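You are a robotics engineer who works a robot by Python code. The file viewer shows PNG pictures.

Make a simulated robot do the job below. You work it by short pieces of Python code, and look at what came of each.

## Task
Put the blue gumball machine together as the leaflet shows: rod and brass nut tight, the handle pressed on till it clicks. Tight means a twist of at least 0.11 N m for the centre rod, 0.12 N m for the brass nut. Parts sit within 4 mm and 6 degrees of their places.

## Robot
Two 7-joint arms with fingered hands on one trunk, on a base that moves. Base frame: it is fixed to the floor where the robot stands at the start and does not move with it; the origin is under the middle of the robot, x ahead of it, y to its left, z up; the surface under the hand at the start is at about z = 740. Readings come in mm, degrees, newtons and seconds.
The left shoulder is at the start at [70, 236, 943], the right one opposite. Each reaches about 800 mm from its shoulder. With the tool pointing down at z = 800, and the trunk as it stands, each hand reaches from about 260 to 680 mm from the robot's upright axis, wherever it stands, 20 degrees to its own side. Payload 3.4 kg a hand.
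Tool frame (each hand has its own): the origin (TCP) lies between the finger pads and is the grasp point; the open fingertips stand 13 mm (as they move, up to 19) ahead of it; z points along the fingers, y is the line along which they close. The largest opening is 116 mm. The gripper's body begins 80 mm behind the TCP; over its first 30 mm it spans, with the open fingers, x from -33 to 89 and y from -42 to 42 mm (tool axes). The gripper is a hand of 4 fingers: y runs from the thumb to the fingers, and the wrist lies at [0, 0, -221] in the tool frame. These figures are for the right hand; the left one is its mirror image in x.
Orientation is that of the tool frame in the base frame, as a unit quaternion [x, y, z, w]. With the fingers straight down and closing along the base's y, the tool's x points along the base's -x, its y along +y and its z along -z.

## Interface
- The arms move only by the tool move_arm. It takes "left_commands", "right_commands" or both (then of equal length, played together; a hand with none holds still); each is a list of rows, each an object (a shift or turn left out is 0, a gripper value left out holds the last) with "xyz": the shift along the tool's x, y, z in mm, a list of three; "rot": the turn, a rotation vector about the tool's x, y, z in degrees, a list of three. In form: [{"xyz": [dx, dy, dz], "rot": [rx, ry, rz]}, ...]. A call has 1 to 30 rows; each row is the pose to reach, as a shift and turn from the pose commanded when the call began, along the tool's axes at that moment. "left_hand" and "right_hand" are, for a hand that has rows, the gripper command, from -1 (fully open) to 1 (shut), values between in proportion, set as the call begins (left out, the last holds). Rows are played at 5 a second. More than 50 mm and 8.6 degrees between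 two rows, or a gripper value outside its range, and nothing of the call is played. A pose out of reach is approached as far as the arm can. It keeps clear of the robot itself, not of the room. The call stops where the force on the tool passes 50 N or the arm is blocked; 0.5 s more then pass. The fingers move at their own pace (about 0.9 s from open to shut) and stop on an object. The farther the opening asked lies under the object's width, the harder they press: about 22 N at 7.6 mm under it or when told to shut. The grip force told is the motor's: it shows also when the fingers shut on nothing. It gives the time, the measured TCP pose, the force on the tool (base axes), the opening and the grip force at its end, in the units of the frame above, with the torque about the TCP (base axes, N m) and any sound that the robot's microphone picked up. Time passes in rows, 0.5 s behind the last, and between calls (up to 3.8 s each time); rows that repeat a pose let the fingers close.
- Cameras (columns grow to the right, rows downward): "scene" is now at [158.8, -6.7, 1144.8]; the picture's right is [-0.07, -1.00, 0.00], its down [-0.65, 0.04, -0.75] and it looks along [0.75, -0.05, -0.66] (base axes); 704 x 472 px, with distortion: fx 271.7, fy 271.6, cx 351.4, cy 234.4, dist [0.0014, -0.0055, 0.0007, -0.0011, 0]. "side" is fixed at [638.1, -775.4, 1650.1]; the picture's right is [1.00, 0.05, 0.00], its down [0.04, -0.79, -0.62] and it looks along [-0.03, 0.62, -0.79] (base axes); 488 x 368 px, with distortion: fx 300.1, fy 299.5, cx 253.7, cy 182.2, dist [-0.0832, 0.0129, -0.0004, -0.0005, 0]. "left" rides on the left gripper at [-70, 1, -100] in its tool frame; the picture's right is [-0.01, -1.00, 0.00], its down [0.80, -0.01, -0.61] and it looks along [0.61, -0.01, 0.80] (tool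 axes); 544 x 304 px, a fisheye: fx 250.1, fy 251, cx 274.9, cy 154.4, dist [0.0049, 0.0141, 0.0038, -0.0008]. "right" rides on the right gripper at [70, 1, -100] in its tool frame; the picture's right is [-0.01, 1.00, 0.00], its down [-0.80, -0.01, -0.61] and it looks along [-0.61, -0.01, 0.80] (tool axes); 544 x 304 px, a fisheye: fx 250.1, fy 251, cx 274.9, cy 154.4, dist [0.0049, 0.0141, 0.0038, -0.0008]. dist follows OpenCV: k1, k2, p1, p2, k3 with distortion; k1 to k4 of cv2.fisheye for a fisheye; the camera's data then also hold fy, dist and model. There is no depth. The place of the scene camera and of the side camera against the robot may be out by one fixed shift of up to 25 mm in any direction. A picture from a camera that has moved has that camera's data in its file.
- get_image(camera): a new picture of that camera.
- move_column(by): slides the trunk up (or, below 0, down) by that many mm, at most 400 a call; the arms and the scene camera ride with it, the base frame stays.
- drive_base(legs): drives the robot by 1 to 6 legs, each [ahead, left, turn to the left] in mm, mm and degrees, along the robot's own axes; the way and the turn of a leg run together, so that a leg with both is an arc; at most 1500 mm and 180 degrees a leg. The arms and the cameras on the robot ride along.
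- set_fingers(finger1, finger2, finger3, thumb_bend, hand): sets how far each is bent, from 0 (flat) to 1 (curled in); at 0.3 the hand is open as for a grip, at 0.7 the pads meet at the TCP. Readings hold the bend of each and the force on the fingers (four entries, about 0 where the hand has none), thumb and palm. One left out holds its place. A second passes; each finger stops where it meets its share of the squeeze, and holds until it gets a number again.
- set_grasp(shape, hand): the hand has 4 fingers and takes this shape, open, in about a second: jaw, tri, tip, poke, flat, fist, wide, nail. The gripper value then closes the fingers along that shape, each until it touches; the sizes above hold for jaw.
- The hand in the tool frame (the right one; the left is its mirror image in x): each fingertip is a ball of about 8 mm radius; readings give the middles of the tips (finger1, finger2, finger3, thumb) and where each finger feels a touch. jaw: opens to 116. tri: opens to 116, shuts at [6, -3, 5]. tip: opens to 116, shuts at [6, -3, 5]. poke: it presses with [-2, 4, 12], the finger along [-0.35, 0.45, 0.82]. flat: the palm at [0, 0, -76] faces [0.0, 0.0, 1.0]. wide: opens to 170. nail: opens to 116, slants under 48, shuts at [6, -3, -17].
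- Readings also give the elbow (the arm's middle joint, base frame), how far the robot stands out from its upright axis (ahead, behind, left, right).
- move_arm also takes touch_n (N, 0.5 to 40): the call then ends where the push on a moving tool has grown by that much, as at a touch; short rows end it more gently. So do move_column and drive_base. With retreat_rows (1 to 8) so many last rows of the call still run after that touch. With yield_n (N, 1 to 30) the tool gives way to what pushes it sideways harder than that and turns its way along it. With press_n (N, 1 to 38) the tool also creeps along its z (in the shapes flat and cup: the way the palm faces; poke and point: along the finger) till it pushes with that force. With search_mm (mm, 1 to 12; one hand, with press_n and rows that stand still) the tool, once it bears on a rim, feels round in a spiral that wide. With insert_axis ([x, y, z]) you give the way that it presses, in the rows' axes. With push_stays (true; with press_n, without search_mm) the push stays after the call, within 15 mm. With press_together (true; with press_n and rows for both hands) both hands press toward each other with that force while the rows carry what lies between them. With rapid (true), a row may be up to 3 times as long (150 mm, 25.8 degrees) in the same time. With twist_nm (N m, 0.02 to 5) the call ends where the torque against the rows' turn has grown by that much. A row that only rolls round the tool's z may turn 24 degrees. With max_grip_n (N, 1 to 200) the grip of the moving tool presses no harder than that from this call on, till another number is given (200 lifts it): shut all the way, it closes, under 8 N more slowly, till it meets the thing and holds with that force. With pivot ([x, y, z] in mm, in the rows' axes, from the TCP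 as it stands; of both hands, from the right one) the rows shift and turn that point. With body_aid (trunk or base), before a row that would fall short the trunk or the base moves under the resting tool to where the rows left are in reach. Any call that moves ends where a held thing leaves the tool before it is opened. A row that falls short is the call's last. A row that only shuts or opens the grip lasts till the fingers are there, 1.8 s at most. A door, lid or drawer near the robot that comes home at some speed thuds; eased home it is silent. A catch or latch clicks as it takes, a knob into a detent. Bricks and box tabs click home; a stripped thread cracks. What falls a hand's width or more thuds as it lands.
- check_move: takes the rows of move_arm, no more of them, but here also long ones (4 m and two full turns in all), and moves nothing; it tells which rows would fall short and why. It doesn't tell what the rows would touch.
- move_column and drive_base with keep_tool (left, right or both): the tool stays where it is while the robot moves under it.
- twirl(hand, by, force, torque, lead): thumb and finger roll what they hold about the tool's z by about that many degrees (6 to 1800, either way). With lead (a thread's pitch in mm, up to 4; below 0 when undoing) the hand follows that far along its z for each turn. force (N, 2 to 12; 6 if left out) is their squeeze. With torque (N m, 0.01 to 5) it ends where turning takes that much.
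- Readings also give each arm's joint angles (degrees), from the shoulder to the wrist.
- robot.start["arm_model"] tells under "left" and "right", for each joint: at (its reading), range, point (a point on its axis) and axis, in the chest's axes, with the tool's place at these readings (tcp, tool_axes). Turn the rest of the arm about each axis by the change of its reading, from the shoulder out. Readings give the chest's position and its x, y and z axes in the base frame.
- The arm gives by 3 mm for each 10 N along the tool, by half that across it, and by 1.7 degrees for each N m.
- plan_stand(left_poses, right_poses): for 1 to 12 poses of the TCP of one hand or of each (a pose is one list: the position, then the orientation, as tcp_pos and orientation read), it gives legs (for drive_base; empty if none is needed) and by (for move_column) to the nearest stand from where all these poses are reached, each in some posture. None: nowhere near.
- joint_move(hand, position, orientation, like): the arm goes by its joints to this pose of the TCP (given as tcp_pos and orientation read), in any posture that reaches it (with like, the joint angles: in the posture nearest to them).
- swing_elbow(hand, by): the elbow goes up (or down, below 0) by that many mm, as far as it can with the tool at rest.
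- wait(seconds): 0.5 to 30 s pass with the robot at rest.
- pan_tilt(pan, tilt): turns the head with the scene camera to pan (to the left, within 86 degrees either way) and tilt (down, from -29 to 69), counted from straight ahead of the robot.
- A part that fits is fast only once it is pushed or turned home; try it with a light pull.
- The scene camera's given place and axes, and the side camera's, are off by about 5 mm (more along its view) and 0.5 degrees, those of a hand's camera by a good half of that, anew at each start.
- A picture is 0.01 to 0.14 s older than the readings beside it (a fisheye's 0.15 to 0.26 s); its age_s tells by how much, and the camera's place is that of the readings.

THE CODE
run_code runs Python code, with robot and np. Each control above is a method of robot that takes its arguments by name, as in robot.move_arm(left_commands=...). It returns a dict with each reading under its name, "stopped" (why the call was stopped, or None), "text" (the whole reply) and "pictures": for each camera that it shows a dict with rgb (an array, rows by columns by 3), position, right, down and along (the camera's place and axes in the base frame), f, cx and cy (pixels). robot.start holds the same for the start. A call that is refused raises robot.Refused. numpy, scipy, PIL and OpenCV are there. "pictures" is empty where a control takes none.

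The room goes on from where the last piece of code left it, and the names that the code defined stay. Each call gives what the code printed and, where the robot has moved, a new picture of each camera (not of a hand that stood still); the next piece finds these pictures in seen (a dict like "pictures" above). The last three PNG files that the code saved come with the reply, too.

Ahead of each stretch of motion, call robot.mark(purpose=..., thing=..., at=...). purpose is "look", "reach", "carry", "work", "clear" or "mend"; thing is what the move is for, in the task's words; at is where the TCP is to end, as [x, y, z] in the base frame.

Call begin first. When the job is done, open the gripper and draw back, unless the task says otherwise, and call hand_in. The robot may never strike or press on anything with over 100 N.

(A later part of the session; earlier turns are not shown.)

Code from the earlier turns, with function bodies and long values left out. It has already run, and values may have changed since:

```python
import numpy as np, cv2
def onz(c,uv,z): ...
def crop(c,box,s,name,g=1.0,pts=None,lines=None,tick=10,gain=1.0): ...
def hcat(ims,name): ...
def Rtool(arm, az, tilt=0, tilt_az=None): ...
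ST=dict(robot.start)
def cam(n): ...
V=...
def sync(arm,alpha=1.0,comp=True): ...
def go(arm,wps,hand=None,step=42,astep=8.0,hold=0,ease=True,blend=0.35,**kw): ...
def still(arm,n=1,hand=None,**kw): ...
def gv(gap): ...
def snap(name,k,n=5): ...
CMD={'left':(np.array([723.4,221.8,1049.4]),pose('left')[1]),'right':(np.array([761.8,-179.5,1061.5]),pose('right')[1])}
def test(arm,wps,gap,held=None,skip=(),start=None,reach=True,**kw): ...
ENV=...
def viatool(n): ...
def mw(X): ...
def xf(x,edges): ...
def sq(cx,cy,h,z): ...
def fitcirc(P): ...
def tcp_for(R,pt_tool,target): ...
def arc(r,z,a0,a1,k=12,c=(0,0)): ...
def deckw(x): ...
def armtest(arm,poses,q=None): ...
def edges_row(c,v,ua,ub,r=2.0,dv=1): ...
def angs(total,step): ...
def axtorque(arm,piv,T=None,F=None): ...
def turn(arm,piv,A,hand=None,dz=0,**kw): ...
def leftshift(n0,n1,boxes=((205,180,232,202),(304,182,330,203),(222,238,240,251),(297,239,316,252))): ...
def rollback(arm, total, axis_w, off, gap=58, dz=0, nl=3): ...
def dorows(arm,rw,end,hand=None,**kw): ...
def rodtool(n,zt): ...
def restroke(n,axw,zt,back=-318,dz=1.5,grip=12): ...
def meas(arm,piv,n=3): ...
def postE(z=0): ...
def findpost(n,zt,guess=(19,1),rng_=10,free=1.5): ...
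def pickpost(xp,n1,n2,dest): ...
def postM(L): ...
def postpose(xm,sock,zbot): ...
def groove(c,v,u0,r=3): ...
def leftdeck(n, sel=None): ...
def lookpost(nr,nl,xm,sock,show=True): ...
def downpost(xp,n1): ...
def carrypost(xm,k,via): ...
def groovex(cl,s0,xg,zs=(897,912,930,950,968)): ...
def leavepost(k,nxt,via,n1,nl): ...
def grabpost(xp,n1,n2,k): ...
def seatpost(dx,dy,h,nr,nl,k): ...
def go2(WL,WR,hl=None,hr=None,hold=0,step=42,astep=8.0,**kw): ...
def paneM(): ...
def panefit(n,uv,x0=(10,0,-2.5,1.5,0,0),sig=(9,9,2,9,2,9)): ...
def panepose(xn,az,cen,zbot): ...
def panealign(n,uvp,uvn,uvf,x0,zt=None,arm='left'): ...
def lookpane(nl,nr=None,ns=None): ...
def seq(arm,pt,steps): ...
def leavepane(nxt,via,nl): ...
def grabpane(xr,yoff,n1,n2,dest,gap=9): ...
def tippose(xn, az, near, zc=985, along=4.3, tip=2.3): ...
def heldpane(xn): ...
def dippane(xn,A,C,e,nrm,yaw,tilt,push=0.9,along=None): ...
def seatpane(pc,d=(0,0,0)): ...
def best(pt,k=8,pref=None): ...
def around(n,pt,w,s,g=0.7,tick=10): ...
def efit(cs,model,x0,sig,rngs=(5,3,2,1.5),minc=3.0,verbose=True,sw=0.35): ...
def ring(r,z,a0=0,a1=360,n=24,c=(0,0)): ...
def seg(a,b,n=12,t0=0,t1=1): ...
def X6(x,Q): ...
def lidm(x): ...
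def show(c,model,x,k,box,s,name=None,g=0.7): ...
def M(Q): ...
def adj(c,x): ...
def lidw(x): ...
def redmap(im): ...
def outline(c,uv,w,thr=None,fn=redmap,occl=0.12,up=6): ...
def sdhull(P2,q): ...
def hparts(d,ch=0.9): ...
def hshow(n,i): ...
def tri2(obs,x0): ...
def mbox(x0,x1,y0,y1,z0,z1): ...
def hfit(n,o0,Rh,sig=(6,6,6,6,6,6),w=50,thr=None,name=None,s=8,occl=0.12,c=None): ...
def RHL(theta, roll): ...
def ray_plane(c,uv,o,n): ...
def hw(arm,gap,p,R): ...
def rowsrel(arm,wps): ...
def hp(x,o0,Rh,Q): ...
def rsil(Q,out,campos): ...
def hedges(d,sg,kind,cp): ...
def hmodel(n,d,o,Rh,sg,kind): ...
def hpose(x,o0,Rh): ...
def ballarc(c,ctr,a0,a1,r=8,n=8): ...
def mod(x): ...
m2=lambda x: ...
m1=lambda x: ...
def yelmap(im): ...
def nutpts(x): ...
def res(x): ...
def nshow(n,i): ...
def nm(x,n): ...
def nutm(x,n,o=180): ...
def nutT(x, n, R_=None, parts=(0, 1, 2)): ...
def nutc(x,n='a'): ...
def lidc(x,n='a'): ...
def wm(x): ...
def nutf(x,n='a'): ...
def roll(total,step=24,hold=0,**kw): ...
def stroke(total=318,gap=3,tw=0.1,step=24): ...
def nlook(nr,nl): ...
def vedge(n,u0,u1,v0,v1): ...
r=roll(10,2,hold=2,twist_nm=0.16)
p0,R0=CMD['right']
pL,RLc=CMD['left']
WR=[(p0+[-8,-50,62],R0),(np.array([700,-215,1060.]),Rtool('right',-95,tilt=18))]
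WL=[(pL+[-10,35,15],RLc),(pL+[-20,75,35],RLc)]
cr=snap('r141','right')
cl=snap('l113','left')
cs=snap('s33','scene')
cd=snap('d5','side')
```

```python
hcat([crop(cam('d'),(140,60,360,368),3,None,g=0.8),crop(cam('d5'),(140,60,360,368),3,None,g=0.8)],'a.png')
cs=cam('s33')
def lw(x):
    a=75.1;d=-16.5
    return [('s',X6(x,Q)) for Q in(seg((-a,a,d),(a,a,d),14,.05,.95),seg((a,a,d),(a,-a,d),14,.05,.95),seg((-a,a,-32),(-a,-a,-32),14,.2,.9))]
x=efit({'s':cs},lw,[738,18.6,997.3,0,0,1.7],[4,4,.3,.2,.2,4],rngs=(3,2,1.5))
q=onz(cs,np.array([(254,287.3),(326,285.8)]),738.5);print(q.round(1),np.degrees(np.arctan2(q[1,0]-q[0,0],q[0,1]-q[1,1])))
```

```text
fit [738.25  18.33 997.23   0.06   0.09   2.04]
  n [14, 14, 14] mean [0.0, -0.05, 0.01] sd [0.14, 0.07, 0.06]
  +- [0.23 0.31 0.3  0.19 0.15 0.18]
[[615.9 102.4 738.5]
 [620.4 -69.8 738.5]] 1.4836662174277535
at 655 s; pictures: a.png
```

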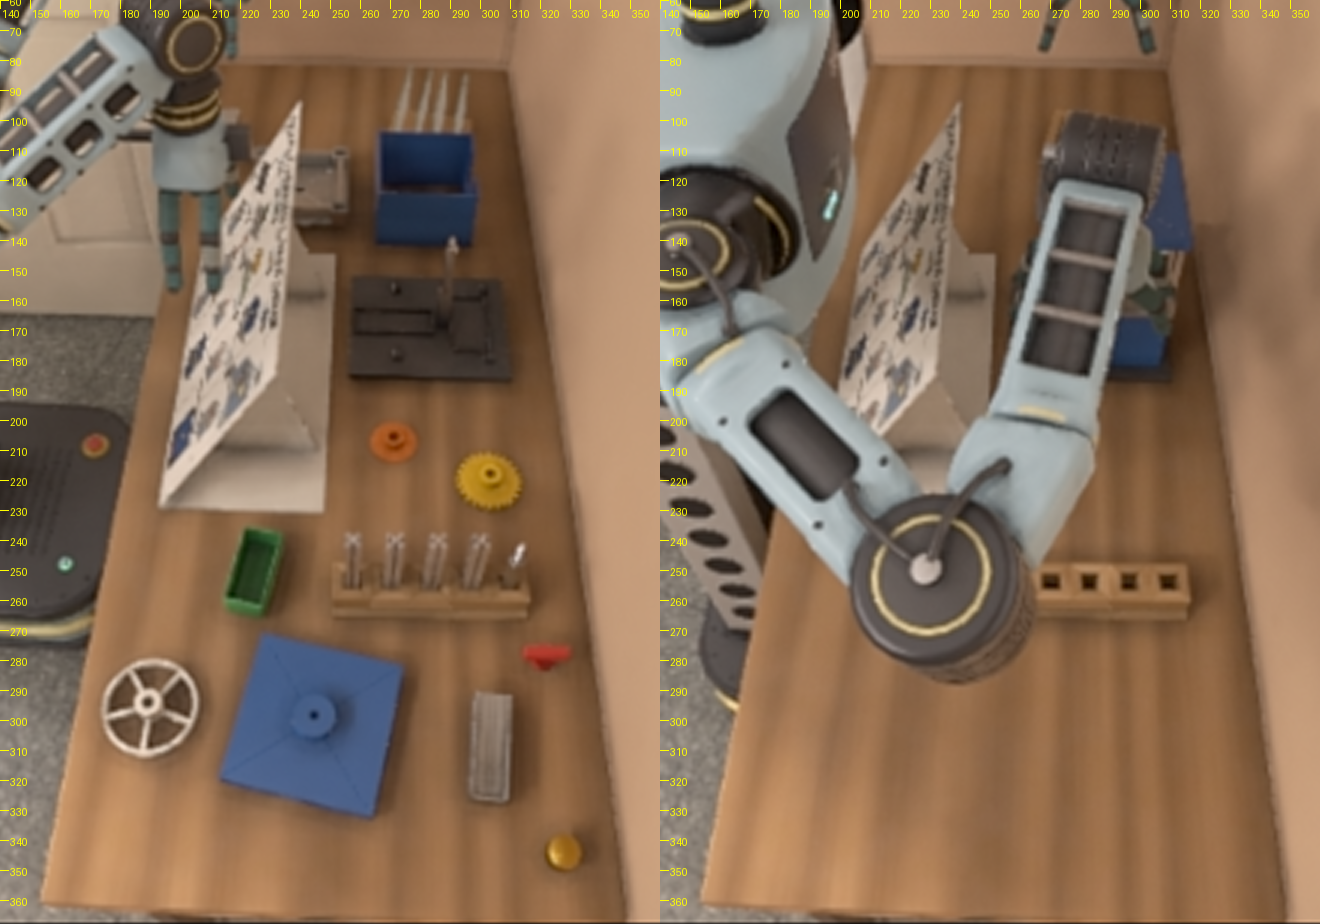

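Request:
hand_in()

```text
Handed in.
```

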